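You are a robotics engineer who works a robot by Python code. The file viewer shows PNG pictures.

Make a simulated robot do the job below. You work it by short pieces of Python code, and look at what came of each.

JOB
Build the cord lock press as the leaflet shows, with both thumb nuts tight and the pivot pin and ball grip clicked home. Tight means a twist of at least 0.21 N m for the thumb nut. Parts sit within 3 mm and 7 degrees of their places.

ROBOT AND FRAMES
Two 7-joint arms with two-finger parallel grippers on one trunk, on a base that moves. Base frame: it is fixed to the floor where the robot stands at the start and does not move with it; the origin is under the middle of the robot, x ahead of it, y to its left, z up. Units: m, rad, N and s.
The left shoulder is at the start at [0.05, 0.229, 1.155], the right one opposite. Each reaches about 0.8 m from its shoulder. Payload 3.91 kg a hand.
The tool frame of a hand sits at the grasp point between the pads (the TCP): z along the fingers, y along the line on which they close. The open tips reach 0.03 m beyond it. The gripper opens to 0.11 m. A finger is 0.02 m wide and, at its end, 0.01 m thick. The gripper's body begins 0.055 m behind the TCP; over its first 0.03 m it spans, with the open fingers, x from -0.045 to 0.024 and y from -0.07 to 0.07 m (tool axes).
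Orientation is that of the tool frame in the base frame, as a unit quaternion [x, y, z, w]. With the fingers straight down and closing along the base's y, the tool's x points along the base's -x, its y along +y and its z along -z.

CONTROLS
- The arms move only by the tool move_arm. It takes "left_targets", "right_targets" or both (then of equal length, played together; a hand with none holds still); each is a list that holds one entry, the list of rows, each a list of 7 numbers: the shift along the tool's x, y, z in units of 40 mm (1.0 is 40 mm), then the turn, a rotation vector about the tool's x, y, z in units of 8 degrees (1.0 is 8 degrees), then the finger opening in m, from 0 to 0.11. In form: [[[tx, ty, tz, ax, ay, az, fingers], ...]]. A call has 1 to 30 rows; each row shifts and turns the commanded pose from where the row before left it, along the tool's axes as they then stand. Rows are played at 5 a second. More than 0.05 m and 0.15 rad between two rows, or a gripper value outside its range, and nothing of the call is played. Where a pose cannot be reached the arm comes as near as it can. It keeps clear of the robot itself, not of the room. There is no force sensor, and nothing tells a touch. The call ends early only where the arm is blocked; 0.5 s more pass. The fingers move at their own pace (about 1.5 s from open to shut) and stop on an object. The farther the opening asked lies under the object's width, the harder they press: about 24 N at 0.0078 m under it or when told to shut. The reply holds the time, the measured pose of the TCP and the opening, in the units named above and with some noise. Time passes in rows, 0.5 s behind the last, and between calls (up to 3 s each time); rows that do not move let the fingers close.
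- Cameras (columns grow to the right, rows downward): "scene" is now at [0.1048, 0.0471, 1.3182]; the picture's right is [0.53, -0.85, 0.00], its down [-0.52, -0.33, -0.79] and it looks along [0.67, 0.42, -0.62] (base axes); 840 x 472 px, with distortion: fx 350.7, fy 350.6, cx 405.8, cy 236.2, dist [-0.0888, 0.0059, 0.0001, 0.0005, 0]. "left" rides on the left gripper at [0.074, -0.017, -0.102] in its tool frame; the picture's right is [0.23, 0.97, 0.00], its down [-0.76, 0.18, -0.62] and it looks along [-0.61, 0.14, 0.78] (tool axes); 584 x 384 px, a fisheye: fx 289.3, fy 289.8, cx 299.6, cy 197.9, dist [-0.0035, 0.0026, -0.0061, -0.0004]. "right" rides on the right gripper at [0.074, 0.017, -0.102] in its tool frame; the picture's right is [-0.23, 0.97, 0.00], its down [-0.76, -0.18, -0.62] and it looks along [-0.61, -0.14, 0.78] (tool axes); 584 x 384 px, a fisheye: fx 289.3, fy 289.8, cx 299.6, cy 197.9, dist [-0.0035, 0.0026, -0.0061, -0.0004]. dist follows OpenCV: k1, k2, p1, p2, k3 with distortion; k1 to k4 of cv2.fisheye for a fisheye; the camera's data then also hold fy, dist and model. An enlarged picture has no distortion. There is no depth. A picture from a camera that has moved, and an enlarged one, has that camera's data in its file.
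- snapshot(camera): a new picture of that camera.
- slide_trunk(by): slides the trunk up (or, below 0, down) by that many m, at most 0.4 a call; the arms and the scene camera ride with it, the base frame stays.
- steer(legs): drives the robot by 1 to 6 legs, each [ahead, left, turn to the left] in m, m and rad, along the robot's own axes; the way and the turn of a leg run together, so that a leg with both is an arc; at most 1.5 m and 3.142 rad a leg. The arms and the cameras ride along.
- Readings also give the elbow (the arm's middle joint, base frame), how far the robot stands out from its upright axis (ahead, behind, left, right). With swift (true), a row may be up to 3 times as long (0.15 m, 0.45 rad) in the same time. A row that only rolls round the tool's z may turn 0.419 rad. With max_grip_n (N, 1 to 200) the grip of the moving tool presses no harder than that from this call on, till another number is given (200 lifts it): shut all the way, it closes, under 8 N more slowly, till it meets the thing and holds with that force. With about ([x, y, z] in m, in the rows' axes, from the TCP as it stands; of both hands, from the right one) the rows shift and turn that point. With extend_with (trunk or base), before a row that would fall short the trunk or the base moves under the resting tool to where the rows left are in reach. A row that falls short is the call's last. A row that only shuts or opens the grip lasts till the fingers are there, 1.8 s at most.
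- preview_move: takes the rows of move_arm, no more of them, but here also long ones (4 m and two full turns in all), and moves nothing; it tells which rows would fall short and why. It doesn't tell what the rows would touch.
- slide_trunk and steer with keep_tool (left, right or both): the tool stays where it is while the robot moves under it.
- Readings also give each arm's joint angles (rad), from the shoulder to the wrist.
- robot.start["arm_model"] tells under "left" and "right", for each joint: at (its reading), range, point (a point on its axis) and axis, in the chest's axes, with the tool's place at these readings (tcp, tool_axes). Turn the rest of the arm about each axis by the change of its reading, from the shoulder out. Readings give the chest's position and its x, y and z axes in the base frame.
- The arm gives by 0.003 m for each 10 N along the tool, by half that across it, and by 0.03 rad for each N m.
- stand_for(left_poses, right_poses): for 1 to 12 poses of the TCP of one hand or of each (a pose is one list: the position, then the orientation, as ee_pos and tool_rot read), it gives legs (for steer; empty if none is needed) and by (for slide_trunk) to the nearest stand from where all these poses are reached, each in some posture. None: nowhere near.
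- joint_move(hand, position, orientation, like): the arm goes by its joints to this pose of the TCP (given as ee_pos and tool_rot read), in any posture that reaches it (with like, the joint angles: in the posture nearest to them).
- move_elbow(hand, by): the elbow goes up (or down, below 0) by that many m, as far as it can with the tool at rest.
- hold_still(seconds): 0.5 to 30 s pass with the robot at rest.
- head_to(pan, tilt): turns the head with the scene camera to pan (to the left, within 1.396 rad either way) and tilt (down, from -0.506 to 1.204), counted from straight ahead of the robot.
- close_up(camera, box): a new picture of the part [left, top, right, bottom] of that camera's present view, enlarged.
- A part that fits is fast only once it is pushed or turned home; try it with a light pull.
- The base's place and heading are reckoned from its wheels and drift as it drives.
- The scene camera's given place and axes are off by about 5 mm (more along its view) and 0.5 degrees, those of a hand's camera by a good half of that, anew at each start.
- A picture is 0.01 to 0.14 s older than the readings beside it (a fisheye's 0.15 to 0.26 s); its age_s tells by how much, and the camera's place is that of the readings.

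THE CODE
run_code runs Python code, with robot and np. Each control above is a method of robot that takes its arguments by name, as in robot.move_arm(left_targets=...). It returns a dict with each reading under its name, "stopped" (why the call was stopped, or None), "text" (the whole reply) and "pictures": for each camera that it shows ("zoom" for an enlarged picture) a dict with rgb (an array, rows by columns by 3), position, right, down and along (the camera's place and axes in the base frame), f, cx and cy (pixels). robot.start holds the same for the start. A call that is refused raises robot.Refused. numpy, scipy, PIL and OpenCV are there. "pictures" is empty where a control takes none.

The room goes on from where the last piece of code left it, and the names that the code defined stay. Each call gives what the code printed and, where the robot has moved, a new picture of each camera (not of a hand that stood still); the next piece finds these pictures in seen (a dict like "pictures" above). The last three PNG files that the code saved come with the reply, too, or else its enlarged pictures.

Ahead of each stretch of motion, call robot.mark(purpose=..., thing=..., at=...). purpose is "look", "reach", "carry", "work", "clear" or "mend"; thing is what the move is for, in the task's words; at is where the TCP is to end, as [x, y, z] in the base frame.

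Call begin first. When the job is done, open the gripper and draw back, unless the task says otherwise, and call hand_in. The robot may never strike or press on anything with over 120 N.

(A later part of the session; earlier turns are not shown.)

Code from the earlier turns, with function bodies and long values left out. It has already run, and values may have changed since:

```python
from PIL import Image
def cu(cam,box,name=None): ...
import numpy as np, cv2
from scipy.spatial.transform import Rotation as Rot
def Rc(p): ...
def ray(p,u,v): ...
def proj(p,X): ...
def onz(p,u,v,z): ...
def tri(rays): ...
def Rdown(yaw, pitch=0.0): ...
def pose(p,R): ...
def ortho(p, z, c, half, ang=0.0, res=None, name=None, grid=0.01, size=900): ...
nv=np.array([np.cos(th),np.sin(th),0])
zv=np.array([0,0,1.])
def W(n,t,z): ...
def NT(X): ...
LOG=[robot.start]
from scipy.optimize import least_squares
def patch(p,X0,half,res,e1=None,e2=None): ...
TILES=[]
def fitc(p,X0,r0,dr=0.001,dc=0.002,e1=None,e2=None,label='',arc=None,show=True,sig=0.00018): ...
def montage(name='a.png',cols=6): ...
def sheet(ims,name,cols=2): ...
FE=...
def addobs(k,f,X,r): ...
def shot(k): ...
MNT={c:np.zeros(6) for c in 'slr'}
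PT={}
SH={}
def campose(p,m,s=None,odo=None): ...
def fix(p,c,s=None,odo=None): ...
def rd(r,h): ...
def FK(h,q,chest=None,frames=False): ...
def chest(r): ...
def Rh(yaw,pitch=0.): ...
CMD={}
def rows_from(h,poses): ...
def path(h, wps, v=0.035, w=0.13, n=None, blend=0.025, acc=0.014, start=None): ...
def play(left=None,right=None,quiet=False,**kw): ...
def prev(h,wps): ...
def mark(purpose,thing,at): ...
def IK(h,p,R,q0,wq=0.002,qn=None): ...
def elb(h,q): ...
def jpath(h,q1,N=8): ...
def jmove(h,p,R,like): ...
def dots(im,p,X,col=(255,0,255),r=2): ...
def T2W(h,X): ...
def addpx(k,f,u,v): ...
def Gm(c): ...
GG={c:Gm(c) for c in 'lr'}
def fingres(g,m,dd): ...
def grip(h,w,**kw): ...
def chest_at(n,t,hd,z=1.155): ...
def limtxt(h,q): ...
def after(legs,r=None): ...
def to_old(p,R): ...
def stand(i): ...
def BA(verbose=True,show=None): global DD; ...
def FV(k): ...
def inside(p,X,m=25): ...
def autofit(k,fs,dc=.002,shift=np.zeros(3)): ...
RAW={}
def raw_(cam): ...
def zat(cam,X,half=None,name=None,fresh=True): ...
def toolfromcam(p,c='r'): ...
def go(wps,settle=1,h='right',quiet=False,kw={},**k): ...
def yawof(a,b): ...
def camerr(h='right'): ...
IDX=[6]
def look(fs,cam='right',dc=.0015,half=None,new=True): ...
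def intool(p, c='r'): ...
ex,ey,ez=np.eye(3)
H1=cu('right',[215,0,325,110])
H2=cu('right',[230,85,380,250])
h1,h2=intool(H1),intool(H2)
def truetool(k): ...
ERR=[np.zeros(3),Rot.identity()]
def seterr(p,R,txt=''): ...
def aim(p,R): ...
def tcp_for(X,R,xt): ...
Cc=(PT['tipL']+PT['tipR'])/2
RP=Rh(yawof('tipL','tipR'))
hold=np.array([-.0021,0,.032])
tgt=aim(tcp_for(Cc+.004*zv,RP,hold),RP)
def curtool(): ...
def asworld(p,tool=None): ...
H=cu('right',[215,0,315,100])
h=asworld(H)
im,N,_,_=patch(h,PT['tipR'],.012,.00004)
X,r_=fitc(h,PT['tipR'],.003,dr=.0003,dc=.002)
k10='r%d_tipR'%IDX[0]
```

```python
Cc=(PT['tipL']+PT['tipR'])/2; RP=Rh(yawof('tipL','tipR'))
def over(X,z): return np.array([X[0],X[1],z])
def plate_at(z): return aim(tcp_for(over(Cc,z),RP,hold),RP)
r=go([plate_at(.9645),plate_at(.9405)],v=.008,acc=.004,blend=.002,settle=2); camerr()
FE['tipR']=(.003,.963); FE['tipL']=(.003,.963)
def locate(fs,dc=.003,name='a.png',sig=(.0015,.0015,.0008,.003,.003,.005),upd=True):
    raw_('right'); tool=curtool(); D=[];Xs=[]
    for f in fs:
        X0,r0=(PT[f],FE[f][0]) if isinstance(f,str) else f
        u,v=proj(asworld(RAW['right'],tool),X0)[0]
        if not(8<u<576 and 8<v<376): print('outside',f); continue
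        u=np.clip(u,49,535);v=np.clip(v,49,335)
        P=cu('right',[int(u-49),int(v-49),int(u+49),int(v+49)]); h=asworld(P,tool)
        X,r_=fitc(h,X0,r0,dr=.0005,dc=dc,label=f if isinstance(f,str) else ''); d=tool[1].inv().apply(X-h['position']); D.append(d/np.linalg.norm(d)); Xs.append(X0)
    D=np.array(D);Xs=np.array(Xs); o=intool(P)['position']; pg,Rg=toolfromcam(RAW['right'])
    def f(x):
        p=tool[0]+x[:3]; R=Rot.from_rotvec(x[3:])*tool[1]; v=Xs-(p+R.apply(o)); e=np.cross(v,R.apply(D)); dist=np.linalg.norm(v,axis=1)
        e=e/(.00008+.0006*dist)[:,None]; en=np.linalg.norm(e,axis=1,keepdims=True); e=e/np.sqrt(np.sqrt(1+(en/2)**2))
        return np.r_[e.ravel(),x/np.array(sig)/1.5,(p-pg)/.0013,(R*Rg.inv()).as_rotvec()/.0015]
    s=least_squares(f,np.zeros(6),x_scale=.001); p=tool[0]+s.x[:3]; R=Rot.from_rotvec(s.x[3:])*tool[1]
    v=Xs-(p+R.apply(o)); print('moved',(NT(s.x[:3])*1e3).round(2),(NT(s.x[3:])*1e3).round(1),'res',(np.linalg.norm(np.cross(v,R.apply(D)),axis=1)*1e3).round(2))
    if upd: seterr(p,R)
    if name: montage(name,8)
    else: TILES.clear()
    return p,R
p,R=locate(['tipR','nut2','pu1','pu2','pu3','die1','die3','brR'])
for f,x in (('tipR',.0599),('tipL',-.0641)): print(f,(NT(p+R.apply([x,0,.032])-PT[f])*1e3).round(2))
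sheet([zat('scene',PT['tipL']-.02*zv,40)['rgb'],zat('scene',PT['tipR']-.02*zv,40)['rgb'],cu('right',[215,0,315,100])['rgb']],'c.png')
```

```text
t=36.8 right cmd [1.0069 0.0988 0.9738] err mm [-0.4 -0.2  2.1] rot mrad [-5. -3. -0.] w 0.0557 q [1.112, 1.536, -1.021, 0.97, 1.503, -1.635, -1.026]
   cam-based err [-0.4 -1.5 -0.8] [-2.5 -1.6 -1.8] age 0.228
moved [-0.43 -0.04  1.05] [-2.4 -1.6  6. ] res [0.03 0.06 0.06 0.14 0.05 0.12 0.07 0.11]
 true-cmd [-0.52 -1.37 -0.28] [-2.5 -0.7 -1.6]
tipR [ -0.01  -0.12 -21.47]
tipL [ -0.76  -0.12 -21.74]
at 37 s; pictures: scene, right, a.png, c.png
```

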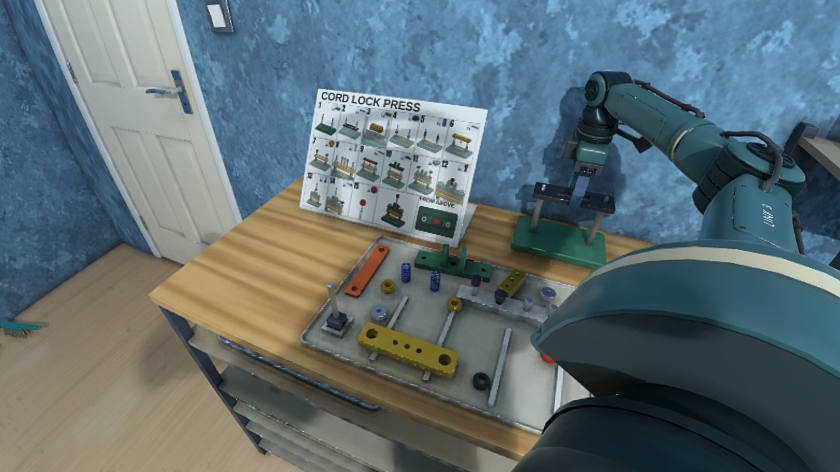

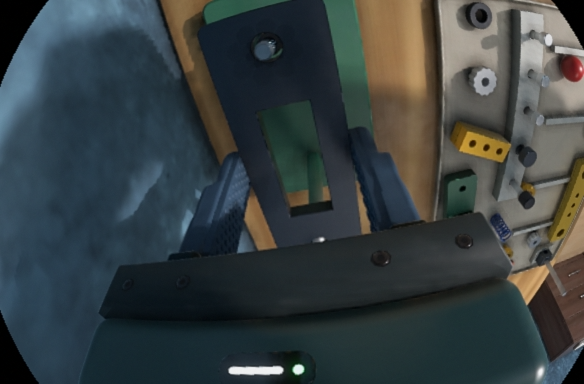

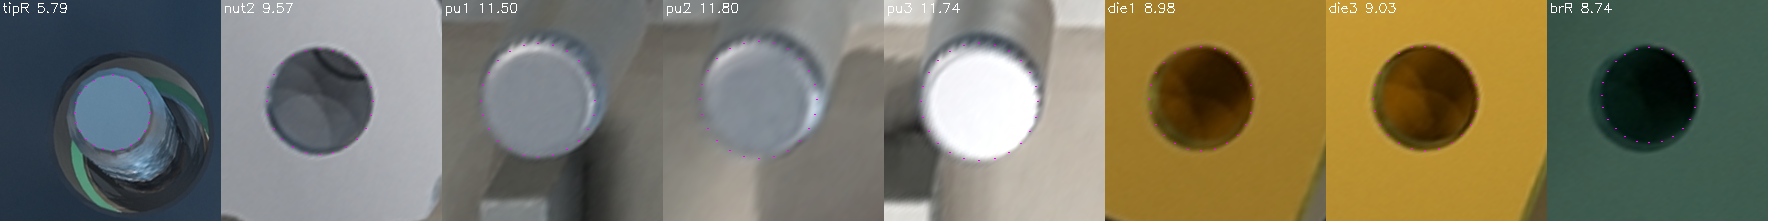

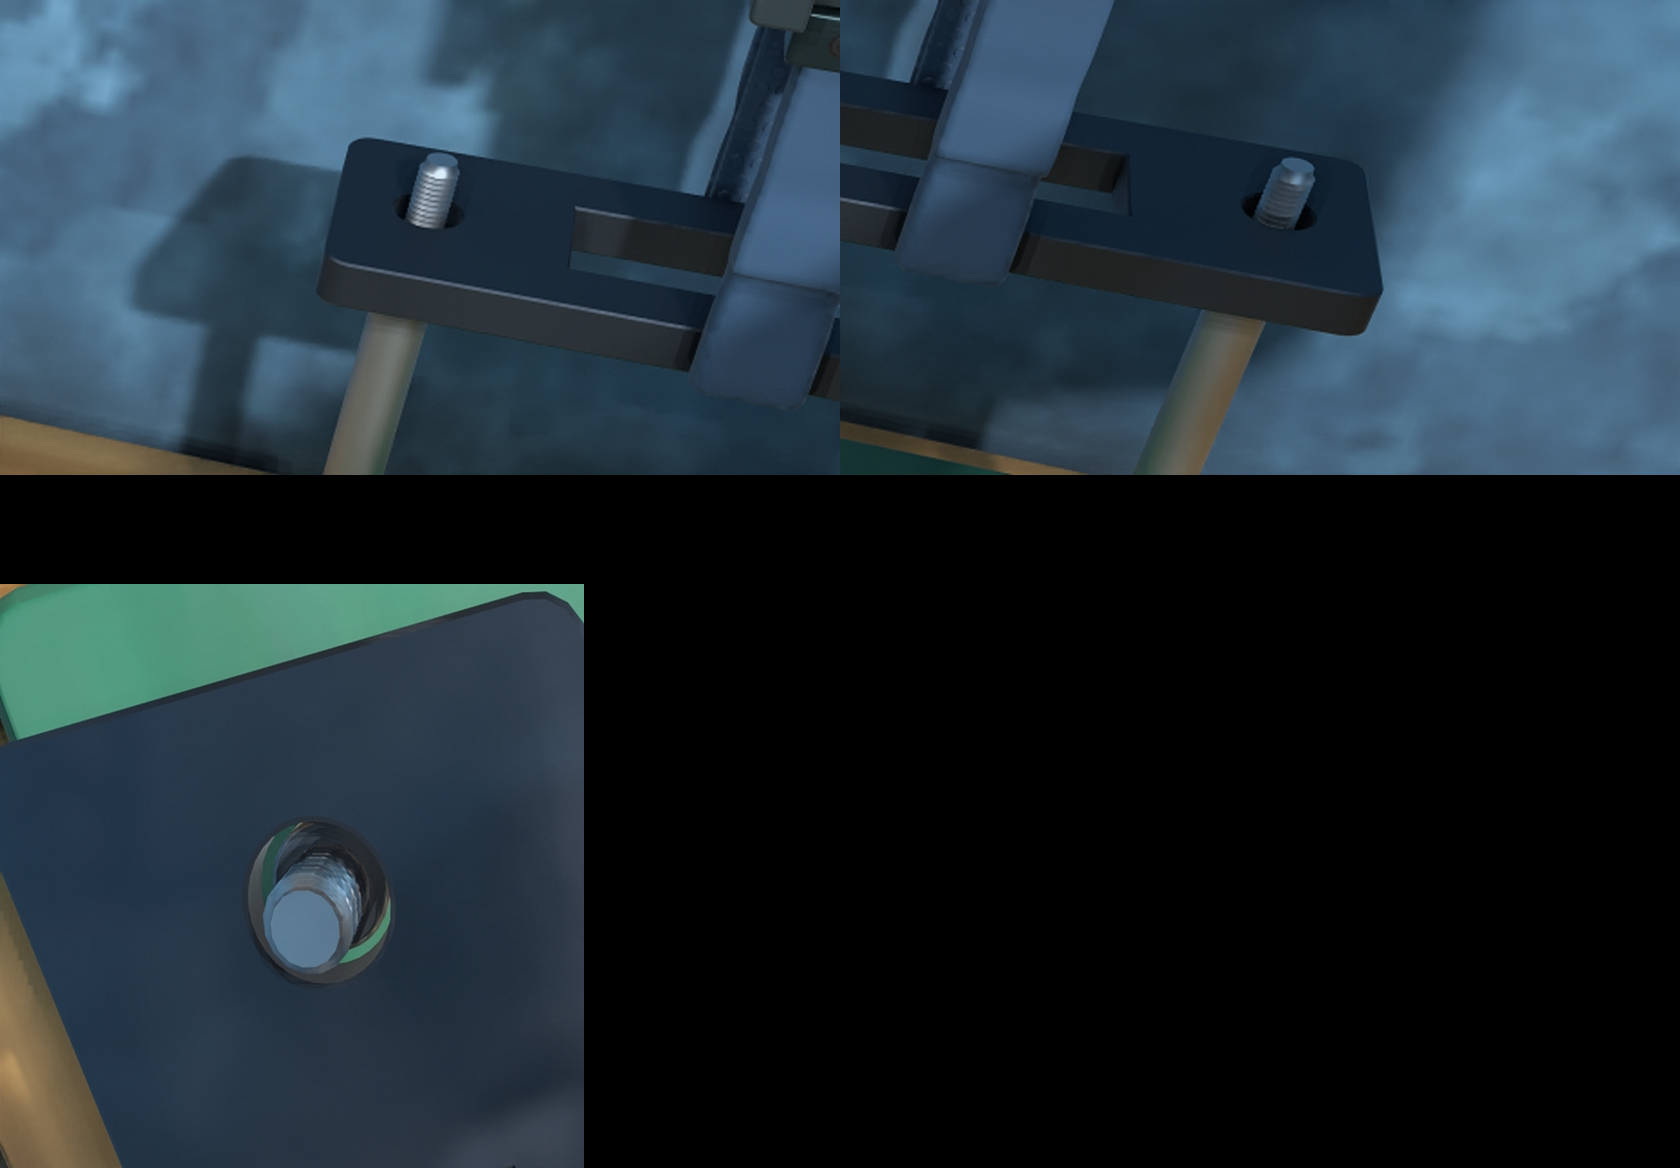

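```python
ERR[1]=Rot.from_rotvec(W(-.0015,0,-.0035))
r=go([plate_at(.928)],v=.005,acc=.004,settle=0)
ez_=(rd(r,'right')[0]-CMD['right'][0])[2]
if ez_<.004:
    r=go([plate_at(.845)],v=.018,acc=.006,settle=2); camerr()
sheet([zat('scene',over(Cc,.86),60)['rgb'],cu('right',[200,0,400,250])['rgb']],'c.png')
```

```text
t=38.1 right cmd [1.0073 0.0988 0.9603] err mm [0.9 0.1 0.4] rot mrad [ 0.  1. -0.] w 0.0557 q [1.079, 1.532, -1.04, 0.958, 1.536, -1.59, -1.03]
t=40.1 right cmd [1.0073 0.0988 0.8773] err mm [ 0.1 -0.4  0.1] rot mrad [-0. -2. -3.] w 0.0557 q [0.904, 1.489, -1.138, 0.915, 1.676, -1.354, -1.049]
   cam-based err [-0.9 -0.4 -1.5] [ 0.5  0.6 -1.3] age 0.234
at 40 s; pictures: scene, right, c.png
```

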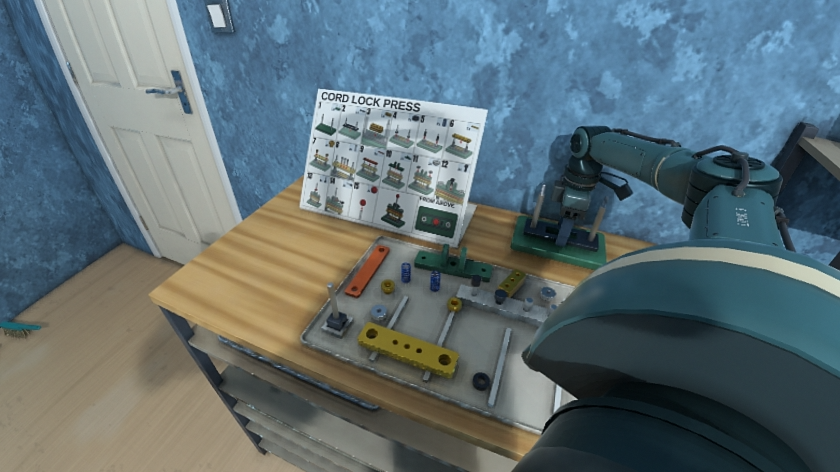

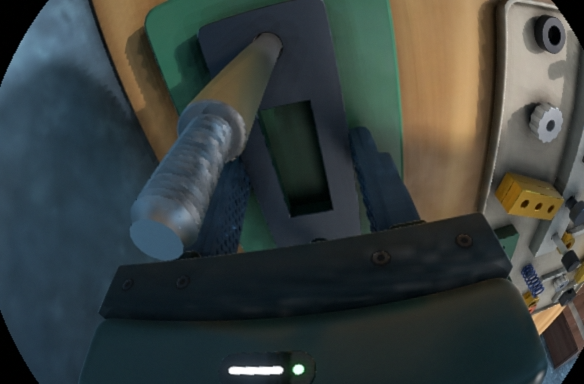

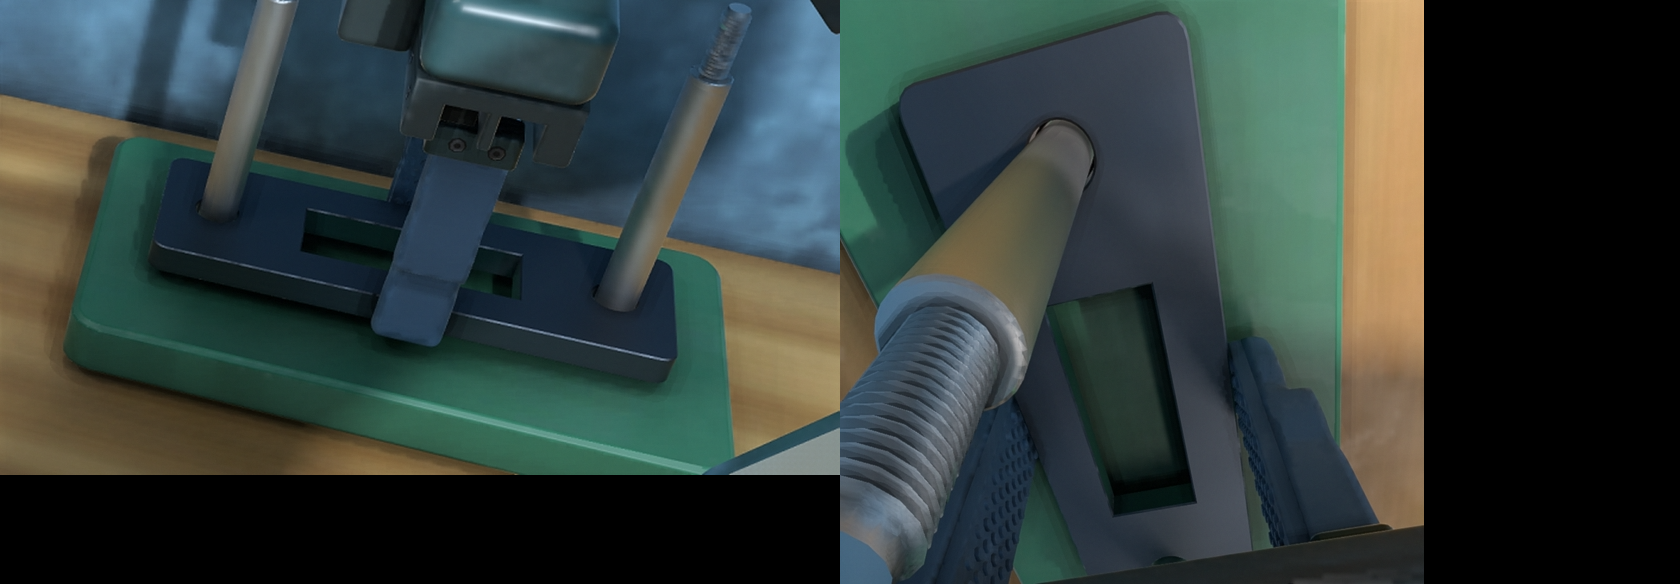

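```python
p,R=locate(['nut2','ring2','die2','die3','die1'],name=None)
h=asworld(cu('right',[110,60,300,270]))
X,r_=fitc(h,PT['tipR'],.003,dr=.0005,dc=.002,label='tip'); print(NT(X-PT['tipR'])*1e3,r_, tri([(PT['tipR'],zv),(h['position'],(X-h['position'])/np.linalg.norm(X-h['position']))]))
for z in (.936,.937,.938,.939):
    X,r_=fitc(h,over(PT['tipR'],z),.0055,dr=.0002,dc=.001,label='sh%.3f'%z,arc=(-60,100),sig=.0001); print(z,NT(X-PT['tipR'])*1e3,r_)
montage('a.png')
hb=asworld(cu('right',[120,0,420,200])); sb=fix(zat('scene',over(Cc,.85),70),'s',SH[('s',9)])
ims=[patch(q,over(Cc,.839),.11,.00025)[0] for q in (hb,sb)]
for im in ims:
    for v in (440-240,440+240): cv2.line(im,(0,v),(880,v),(255,0,255),1)
    for u in (40,840): cv2.line(im,(u,0),(u,880),(255,0,255),1)
sheet(ims,'b.png')
```

```text
moved [-0.21  0.28 -0.35] [2.2 0.6 2.6] res [0.04 0.1  0.08 0.08 0.05]
 true-cmd [-0.73 -1.09 -0.64] [ 0.7  0.6 -0.9]
[-0.1864  0.1154  0.    ] 0.0029380035056657556 (array([0.9865, 0.2032, 0.9631]), [np.float64(0.00010479582761791717), np.float64(0.00010479582761786725)])
0.936 [  0.6385   1.0394 -27.1631] 0.0054271545839845855
0.937 [  0.2261   0.6573 -26.1631] 0.005307696311221955
0.938 [  0.7226   0.8311 -25.1631] 0.006168570949058182
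0.939 [  0.2727   0.4833 -24.1631] 0.006052926941629793
at 40 s; pictures: a.png, b.png
```

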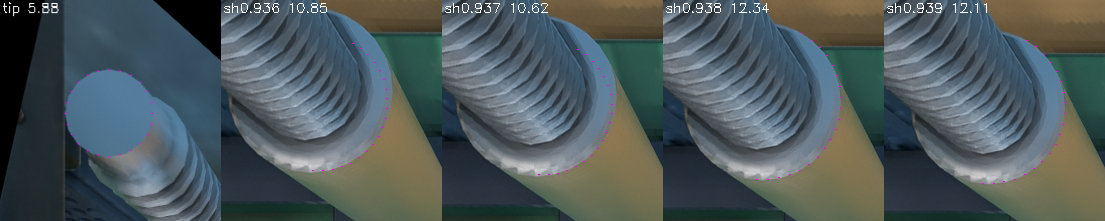

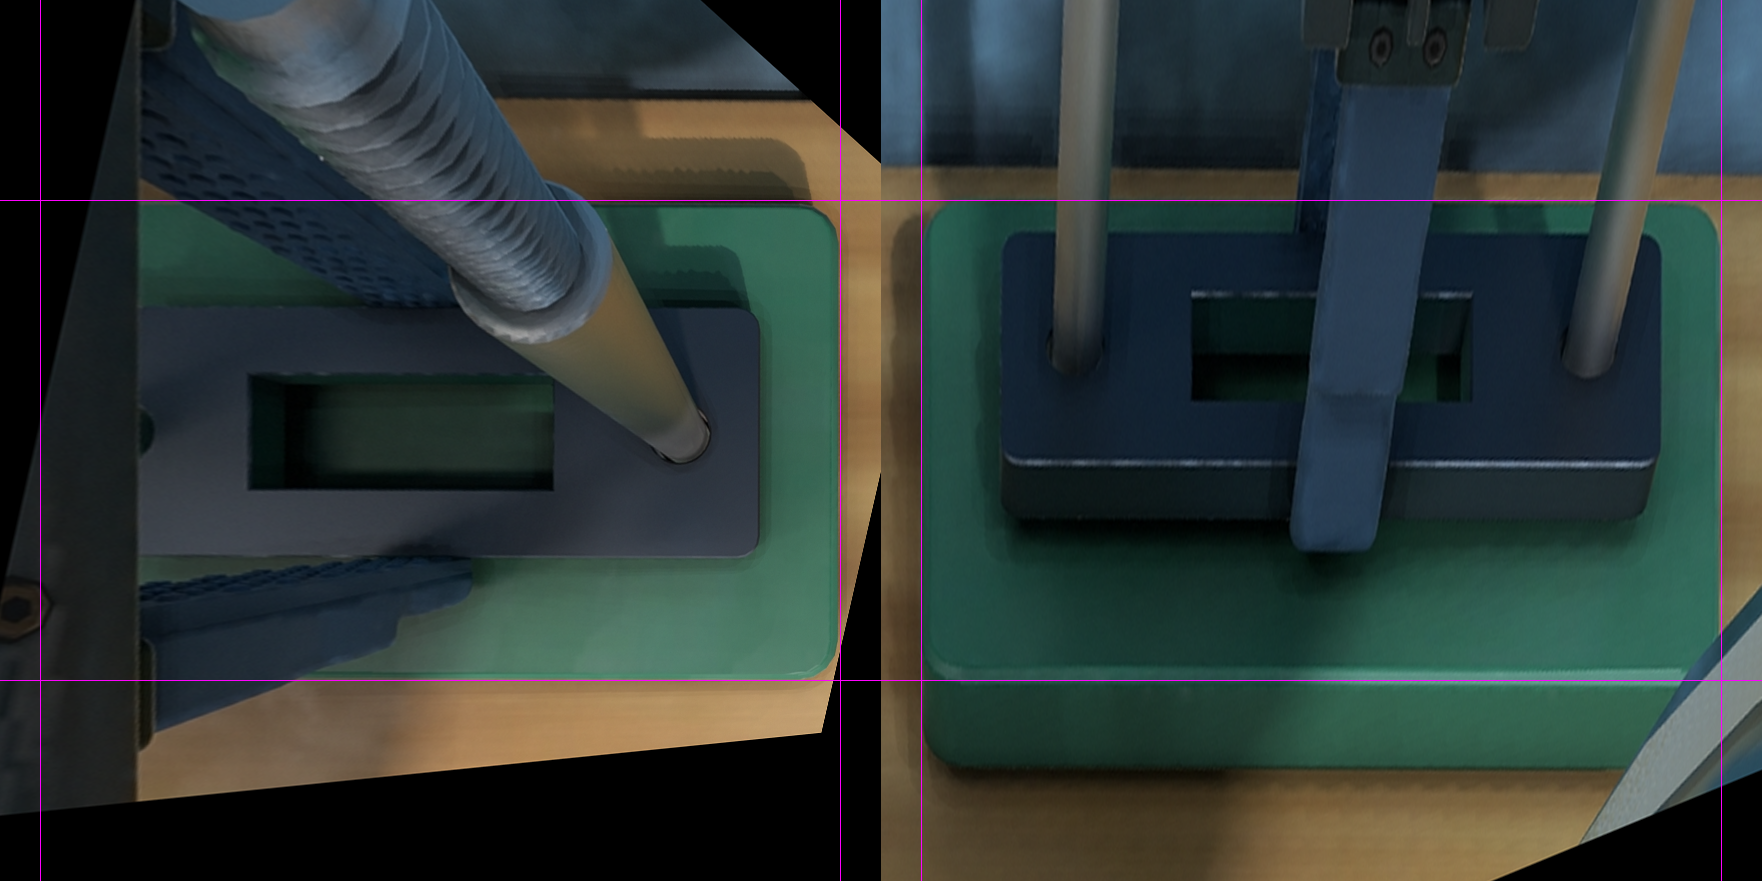

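```python
ZB=.839; ZS=.9395; ZT=PT['tipR'][2]
r=go([plate_at(ZB-.0008)],v=.004,acc=.004,settle=0)
pc=CMD['right'][0].copy()
mark('clear','dark window plate',pc+.04*zv)
r=grip('right',.070)
ERR[0]=W(-.0005,-.0007,-.0003); ERR[1]=Rot.identity()
gX=over(PT['die2'],.864); yd=yawof('die3','die1')+180; print(yd)
mark('reach','brass die block',gX)
r=go([(pc+.05*zv,),(W(.90,.135,.94),Rh(115),.05),(gX+.05*zv-ERR[0],Rh(yd),.036),(gX-ERR[0],)],v=.035,w=.145,settle=0); camerr()
a=zat('scene',over(Cc,.85),60,'a.png')
```

```text
t=40.9 right cmd [1.0075 0.0985 0.8708] err mm [-0.5  0.2  2.5] rot mrad [ 2. -1. -0.] w 0.0557 q [0.894, 1.485, -1.141, 0.908, 1.682, -1.342, -1.052]
t=42.0 right cmd [1.0075 0.0985 0.8708] err mm [-0.8 -0.3  0.1] rot mrad [ 4.  0. -0.] w 0.0698 q [0.892, 1.482, -1.141, 0.902, 1.684, -1.34, -1.054]
158.59257832143717
t=45.2 right cmd [0.8258 0.1794 0.8643] err mm [-0.6  1.2 -0.1] rot mrad [ 1. -4.  2.] w 0.0358 q [0.925, 1.696, -1.307, 1.826, 1.546, -1.185, -1.506]
   cam-based err [-0.8  0.6 -1.4] [-1.7 -3.1  1.9] age 0.244
at 45 s; pictures: scene, right, a.png
```

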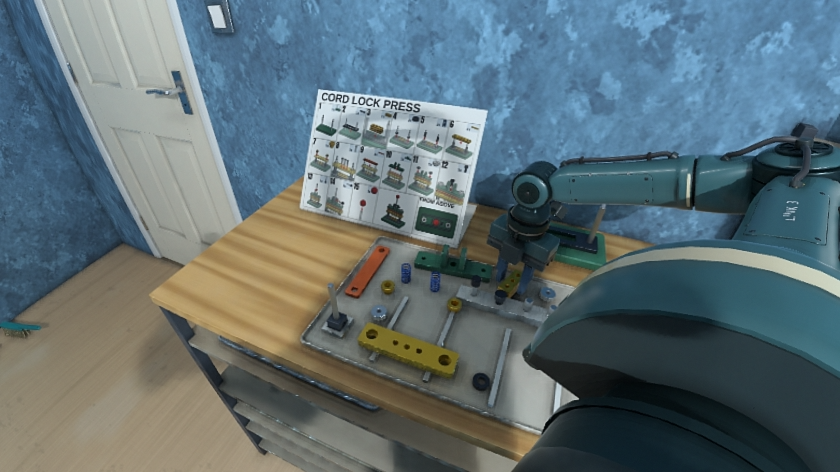

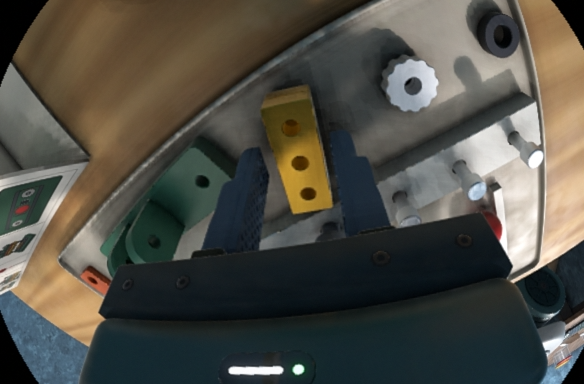

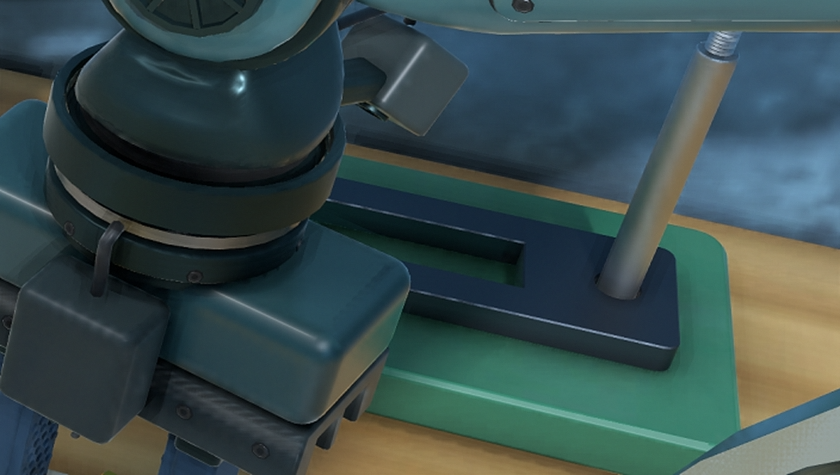

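```python
r=grip('right',0.)
mark('carry','brass die block, into the window',over(Cc,.8815))
ERR[0]=W(-.0006,-.0010,-.0005)
r=go([(CMD['right'][0]+.06*zv,),(W(.94,.11,.93),Rh(98)),aim(over(Cc,.925),RP),aim(over(Cc,.897),RP)],v=.03,w=.14,acc=.010,settle=2); camerr()
p,R=locate(['tipR','nut2','pu1','pu2','ring2','brR'])
Hh=cu('right',[210,60,370,240],'b.png')
```

```text
t=46.0 right cmd [0.8258 0.1794 0.8643] err mm [-0.6  0.8  0. ] rot mrad [-1. -4.  2.] w 0.024 q [0.925, 1.696, -1.307, 1.826, 1.546, -1.185, -1.506]
t=49.7 right cmd [1.0074 0.1005 0.8975] err mm [-0.5  0.4 -0.8] rot mrad [-3.  0. -4.] w 0.024 q [0.937, 1.496, -1.108, 0.923, 1.637, -1.41, -1.031]
   cam-based err [-1.   0.2 -1.8] [-0.6  1.9 -6.7] age 0.252
outside pu1
outside pu2
moved [ 0.93 -0.34 -0.09] [-2.8  1.  -1.7] res [0.15 0.33 0.42 0.31]
 true-cmd [ 0.33 -1.34 -0.59] [-2.8  1.  -1.7]
at 50 s; pictures: scene, right, a.png, b.png
```

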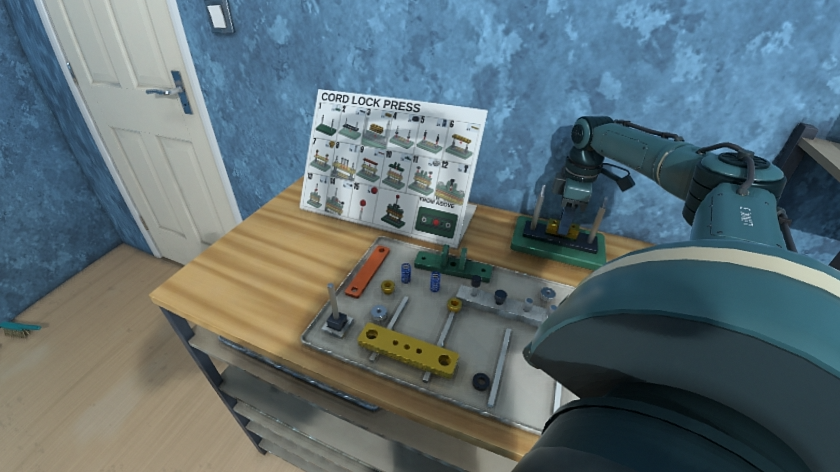

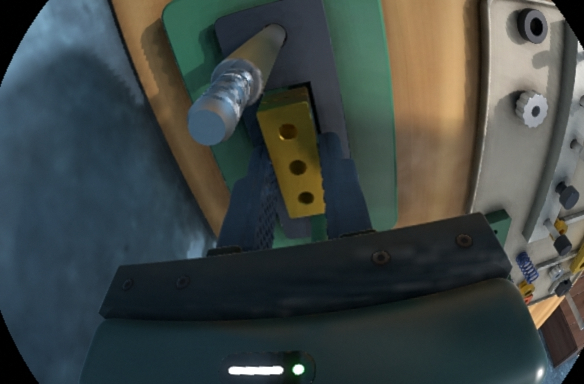

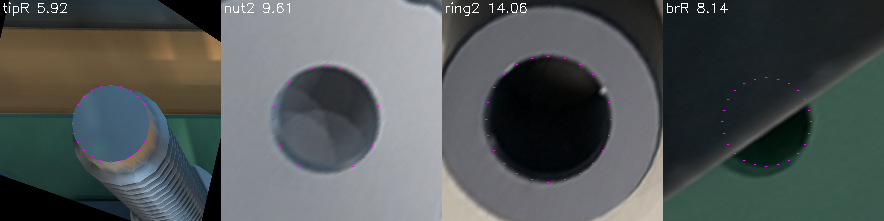

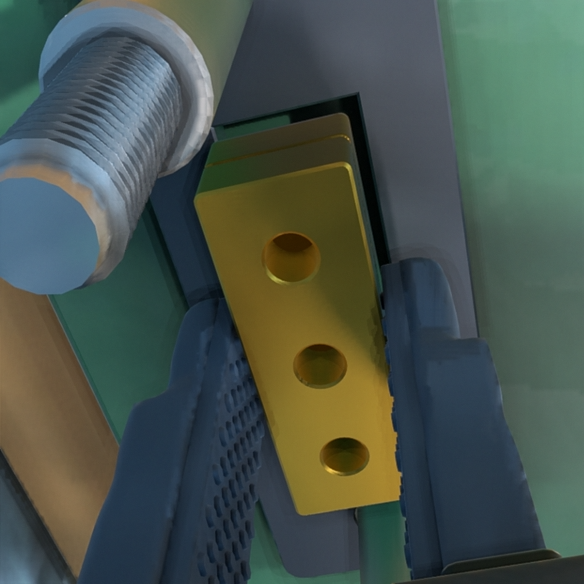

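```python
p,R=locate(['tipR','nut2','ring2'],name=None)
ht=intool(Hh)
z=.0165; Xs=[fitc(ht,[x,0,z],.004,dr=.0007,dc=.003,e1=ey,e2=-ex)[0] for x in (.02,0,-.02)]; TILES.clear(); print(np.array(Xs))
s=.04/np.linalg.norm(Xs[0]-Xs[2]); Xs=ht['position']+(np.array(Xs)-ht['position'])*s; print(Xs)
hx=Xs[1].copy()
imA,N,_,_=patch(ht,hx,.045,.0001,ey,-ex)
for d in (-120,120): cv2.line(imA,(N+d,0),(N+d,2*N),(255,0,255),1)
for d in (-330,330): cv2.line(imA,(0,N+d),(2*N,N+d),(255,0,255),1)
hw=asworld(Hh); Xc=over(p+R.apply(hx+[0,0,.026]),ZB+.010); print('die bottom centre - Cc',NT(p+R.apply(hx+[0,0,.026])-over(Cc,ZB))*1e3)
imB,N,_,_=patch(hw,Xc,.045,.0001,R.apply(ey),-R.apply(ex))
for d in (-120,120): cv2.line(imB,(N+d,0),(N+d,2*N),(255,0,255),1)
for d in (-330,330): cv2.line(imB,(0,N+d),(2*N,N+d),(255,0,255),1)
sheet([imA,imB],'a.png'); a=zat('scene',over(Cc,.86),40,'b.png')
```

```text
moved [ 0.11  0.   -0.04] [-0.4  0.  -1.2] res [0.13 0.53 0.55]
 true-cmd [ 0.44 -1.34 -0.63] [-3.2  1.  -2.8]
[[ 0.0206  0.0001  0.0165]
 [ 0.0004 -0.      0.0165]
 [-0.0194 -0.      0.0165]]
[[ 0.0208  0.0001  0.0163]
 [ 0.0006  0.      0.0163]
 [-0.0192 -0.      0.0163]]
die bottom centre - Cc [ 0.9676 -1.0572 15.5957]
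at 50 s; pictures: a.png, b.png
```

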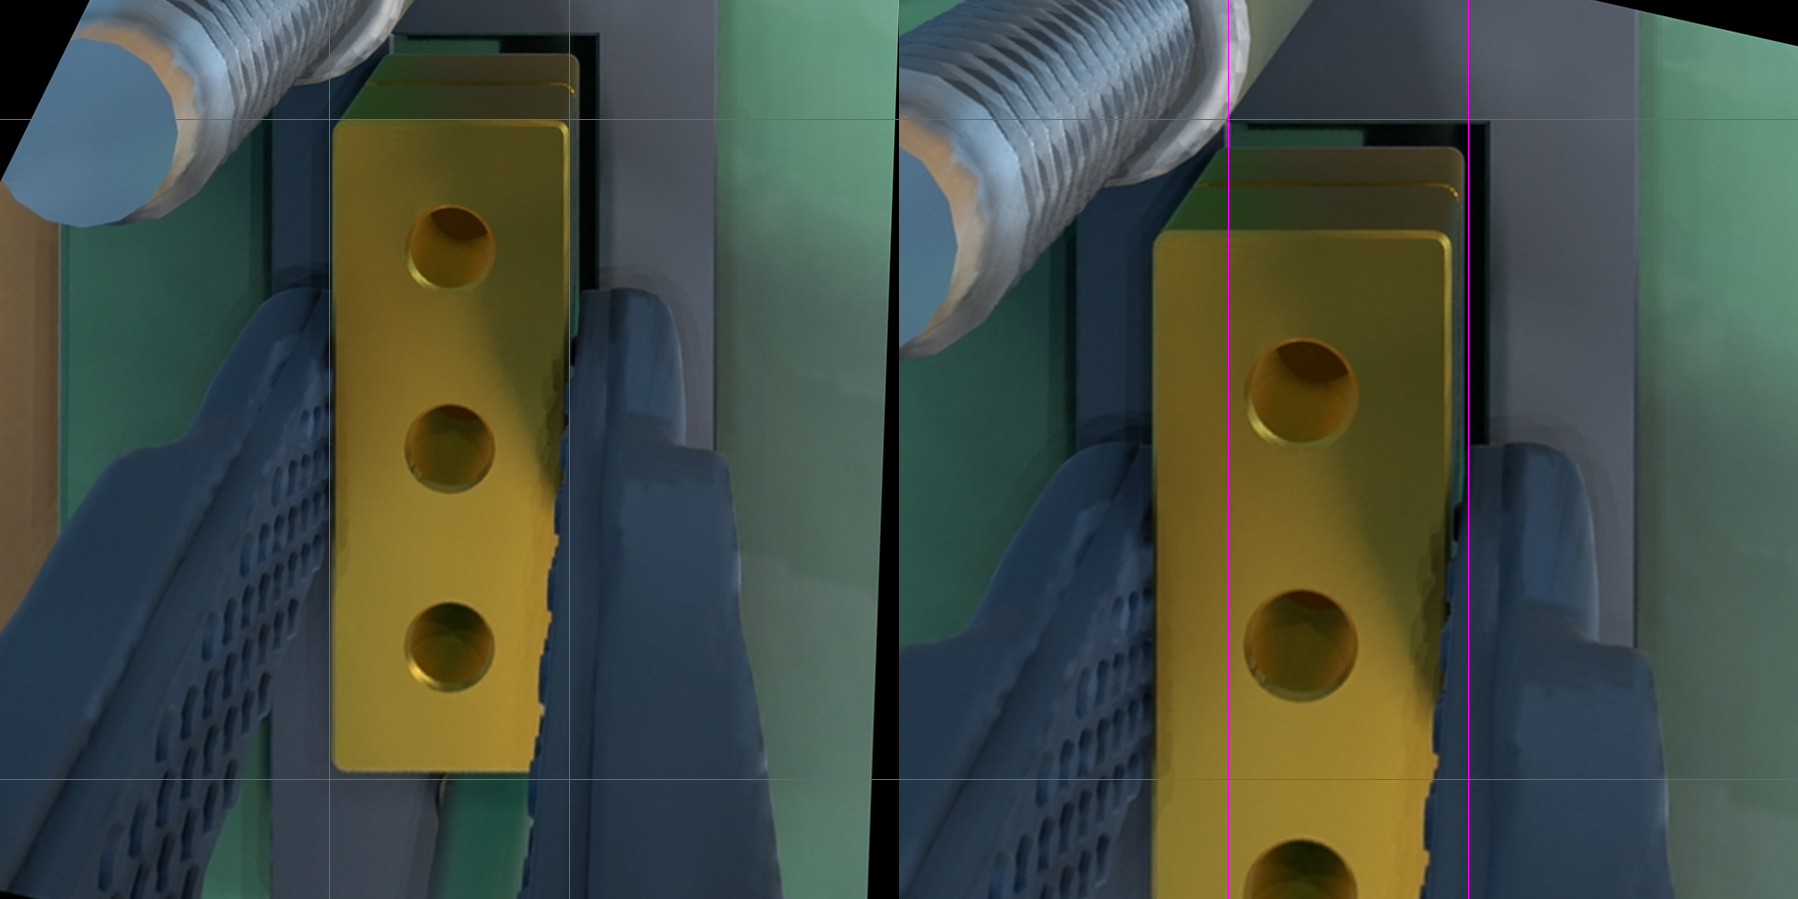

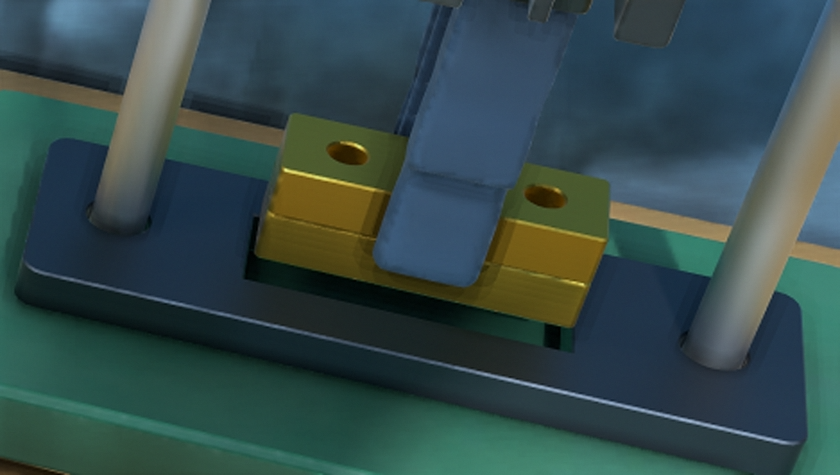

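```python
c=CMD['right'][0]+W(-.0008,.0012,0)
r=go([(c-.003*zv,),(c-.0162*zv,)],v=.004,acc=.003,blend=.001,settle=1); camerr()
sheet([zat('scene',over(Cc,.86),40)['rgb'],cu('right',[210,60,370,240])['rgb']],'a.png')
```

```text
t=51.0 right cmd [1.0066 0.1017 0.8813] err mm [ 0.1 -0.8  1.7] rot mrad [-4. -1. -4.] w 0.024 q [0.909, 1.48, -1.121, 0.908, 1.653, -1.374, -1.037]
   cam-based err [ 0.3 -1.7 -0. ] [-2.   0.8 -6.9] age 0.254
at 51 s; pictures: scene, right, a.png
```

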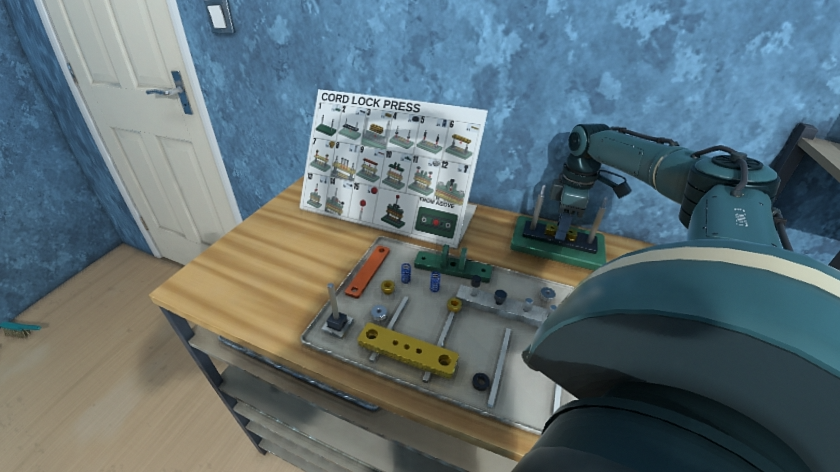

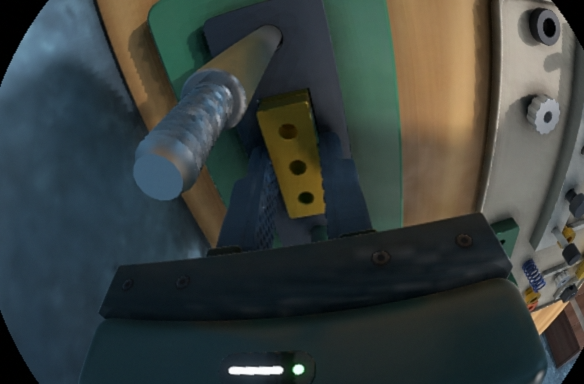

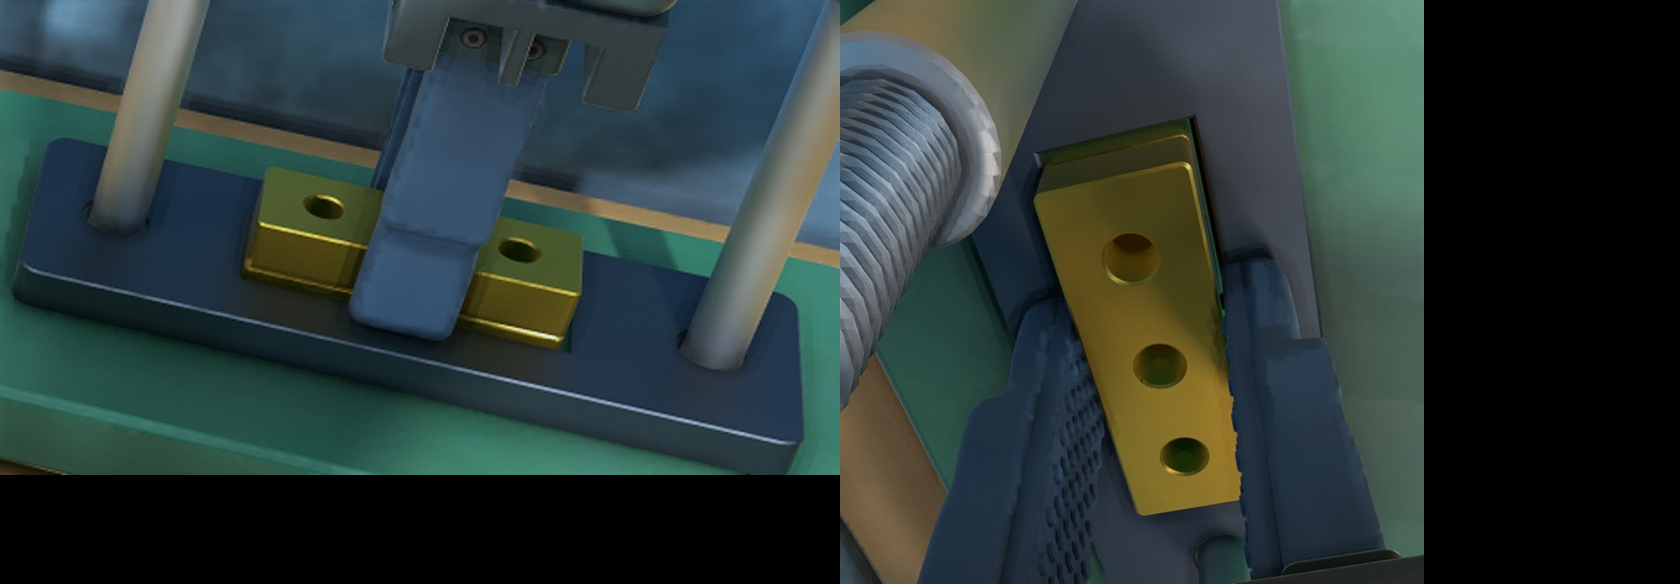

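```python
pc=CMD['right'][0].copy()
mark('clear','brass die block',pc+.04*zv)
r=grip('right',.038)
EP=W(-.0006,.0003,-.0005)   # usual tracking error over the tray
EA=W(-.0002,-.0013,-.0005)  # and at the posts
ZF=.821
g=over(PT['ring2'],ZF+.0318)
mark('reach','first black ring',g)
ERR[:]=[EP,Rot.identity()]
r=go([(pc+.045*zv,),(g+.06*zv-EP,Rh(90)),(g-EP,)],v=.035,acc=.012,settle=0)
r=grip('right',0.); camerr()
def inhand(z,r0,dr=.0005,dc=.003,arc=None,label='held',x0=0):
    t=intool(RAW['right']); u,v=proj(t,[x0,0,z])[0]; P=cu('right',[int(u-49),int(v-49),int(u+49),int(v+49)]); t=intool(P)
    X,r_=fitc(t,[x0,0,z],r0,dr=dr,dc=dc,e1=ey,e2=-ex,label=label,arc=arc,sig=.00012); o=t['position']; X0=o+(X-o)*o[1]/(o[1]-X[1])
    print('held at',(X*1e3).round(2),'d %.2f'%(2e3*r_),' if y=0:',(X0*1e3).round(2)); return X
p,R=locate(['nut2','pu1','pu2','pu3','brR'],name=None)
hx=inhand(p[2]-PT['ring2'][2],.0071); montage('a.png')
```

```text
t=51.6 right cmd [1.0066 0.1017 0.8813] err mm [0.5 1.  1.7] rot mrad [-4. -1. -4.] w 0.0378 q [0.908, 1.48, -1.121, 0.911, 1.653, -1.372, -1.033]
t=54.2 right cmd [0.8285 0.0455 0.8533] err mm [-0.5  0.5  0.6] rot mrad [ 0.  0. -0.] w 0.0379 q [0.934, 2.009, -1.569, 1.868, 1.676, -0.941, -0.627]
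t=54.7 right cmd [0.8285 0.0455 0.8533] err mm [-0.7  0.5  0.5] rot mrad [ 2.  1. -0.] w 0.0254 q [0.934, 2.009, -1.569, 1.868, 1.676, -0.941, -0.627]
   cam-based err [-1.3  1.2 -1.7] [ 2.7 -0.8 -1.2] age 0.228
moved [ 0.24 -0.63  0.67] [ 1.4 -0.4 -3. ] res [2.64 0.09 1.83 0.2  2.23]
 true-cmd [-0.36 -0.33  0.17] [ 1.4 -0.4 -3. ]
held at [-0.38 -0.56 22.69] d 14.35  if y=0: [ 1.88  0.   18.92]
at 55 s; pictures: scene, right, a.png
```

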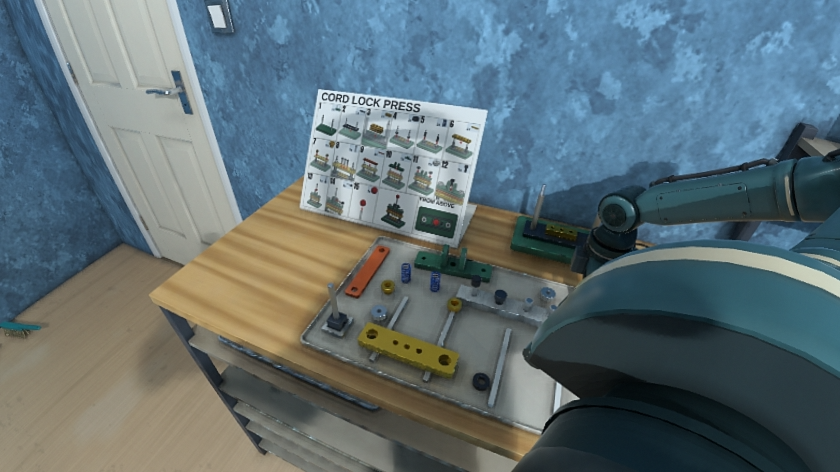

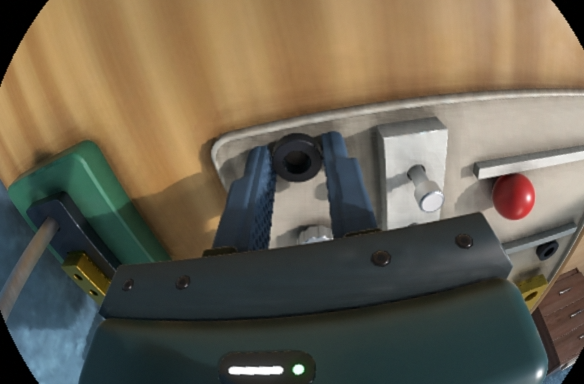

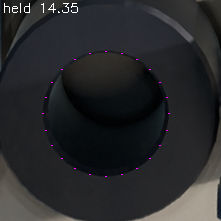

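```python
def visible(X,tool=None):
    P,R=tool or curtool(); x=R.inv().apply(X-P); o=intool(RAW['right'])['position']; w=LOG[-1]['right_width']/2
    q=o+np.linspace(0,1,300)[:,None]*(x-o)
    body=(q[:,2]<-.052)&(q[:,0]<.027)&(q[:,0]>-.05)&(abs(q[:,1])<.075)
    fin=(abs(q[:,0])<.014)&(q[:,2]<.033)&(q[:,2]>-.06)&(abs(q[:,1])>w-.003)&(abs(q[:,1])<w+.02)
    return not(body.any() or fin.any()) and inside(asworld(RAW['right'],(P,R)),X,12)
GONE={'dL','dR','die1','die2','die3','ring2'}
def marks(extra=()):
    raw_('right'); return [f for f in PT if f not in GONE and f not in('bu1','bu2','plg') and visible(PT[f])]+list(extra)
hold=np.array([-.0003,0,.0322])
ERR[:]=[EA.copy(),Rot.identity()]
def at_(X,z,R=None): R=R or RP; return aim(tcp_for(over(X,z),R,hold),R)
post=PT['tipR']
mark('carry','first black ring, onto the right post',over(post,.911))
c=CMD['right'][0]
r=go([(c+.09*zv,),(at_(post,.985)[0]-.035*nv,RP),at_(post,.985),at_(post,ZS+.004)],v=.03,acc=.008,blend=.02,settle=2); camerr()
fs=marks(); print(fs)
p,R=locate(fs,name=None)
hx=inhand(.0222,.0071,arc=(-180,0)); TILES.clear()
print('ring - post',NT(p+R.apply(hx+[0,0,.01])-over(post,ZS))*1e3)
sheet([zat('scene',over(post,.95),35)['rgb'],cu('right',[250,110,350,210])['rgb']],'b.png')
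```

```text
t=58.2 right cmd [1.0068 0.0385 0.9762] err mm [ 0.3 -1.9  0.7] rot mrad [-3.  3. -6.] w 0.0251 q [0.878, 1.663, -0.941, 0.958, 1.653, -1.559, -1.129]
   cam-based err [-1.  -1.5 -0.9] [-2.4  2.3 -5.8] age 0.234
['nut2', 'pu1', 'pu2', 'pu3', 'tipR']
moved [-0.07 -0.29 -0.24] [-1.8  2.5 -6.1] res [0.08 0.12 0.17 0.14 0.05]
 true-cmd [-0.27 -1.59 -0.74] [-1.8  2.5 -6.1]
held at [ 0.1  -0.07 22.2 ] d 13.43  if y=0: [ 0.4  0.  21.7]
ring - post [-0.0804 -0.7457  3.7615]
at 58 s; pictures: scene, right, b.png
```

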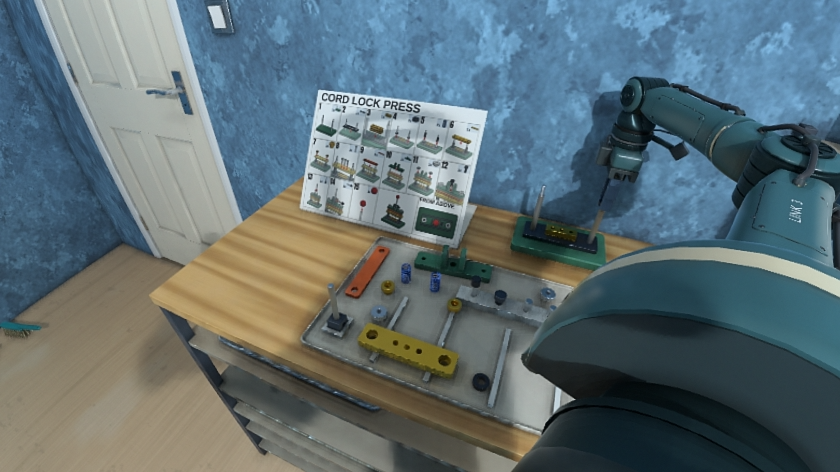

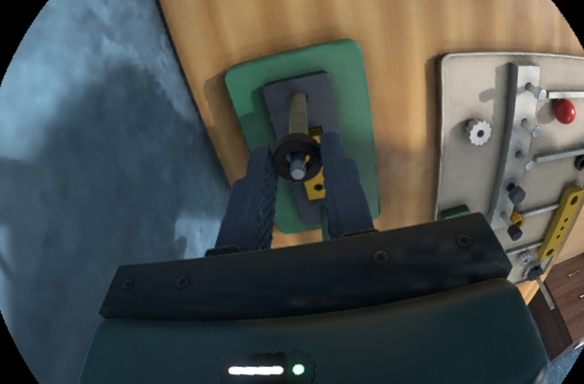

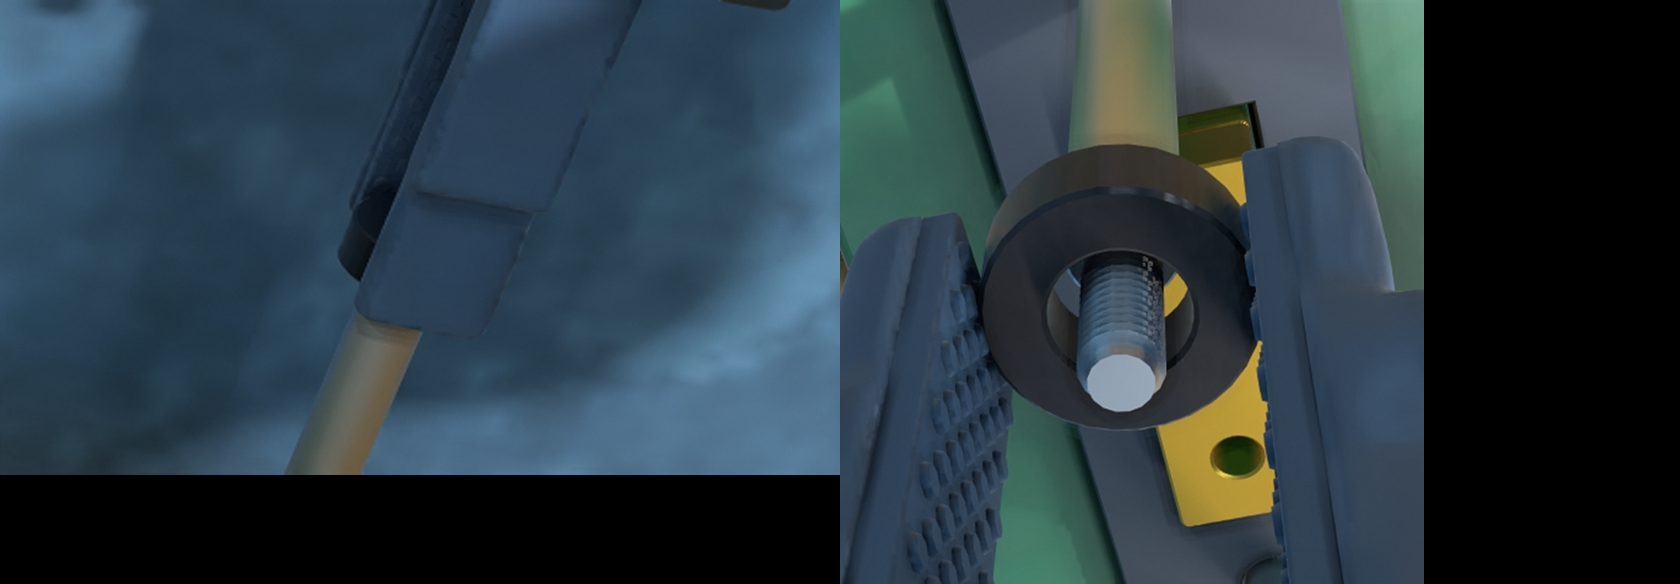

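```python
def slide_on(post,zmid,zend,v2=.02):
    z0=(curtool()[0]+curtool()[1].apply(hold))[2]
    r=go([at_(post,z0-.002),at_(post,zmid)],v=.005,acc=.003,blend=.001,settle=0)
    e=(rd(r,'right')[0]-CMD['right'][0])[2]
    if e>.0035: raise RuntimeError('blocked %.4f'%e)
    if zend is not None: r=go([at_(post,zend)],v=v2,acc=.008,settle=0)
    return r
hold=np.array([.0000,0,.0322])
slide_on(post,.930,.881)
mark('clear','first black ring',over(post,1.0))
r=grip('right',.040)
sheet([zat('scene',over(post,.88),50)['rgb'],cu('right',[230,40,370,210])['rgb']],'b.png')
```

```text
t=59.4 right cmd [1.0068 0.0391 0.9629] err mm [-0.5  0.2  0.6] rot mrad [-1. -2. -3.] w 0.0251 q [0.86, 1.669, -0.981, 0.97, 1.689, -1.503, -1.134]
t=60.7 right cmd [1.0068 0.0391 0.9139] err mm [ 0.1 -1.3  0.8] rot mrad [-1. -2. -3.] w 0.0251 q [0.798, 1.641, -1.087, 0.953, 1.78, -1.361, -1.148]
t=61.3 right cmd [1.0068 0.0391 0.9139] err mm [ 0.1 -1.4  0.8] rot mrad [-1. -2. -3.] w 0.0399 q [0.798, 1.641, -1.087, 0.953, 1.78, -1.361, -1.148]
at 61 s; pictures: scene, right, b.png
```

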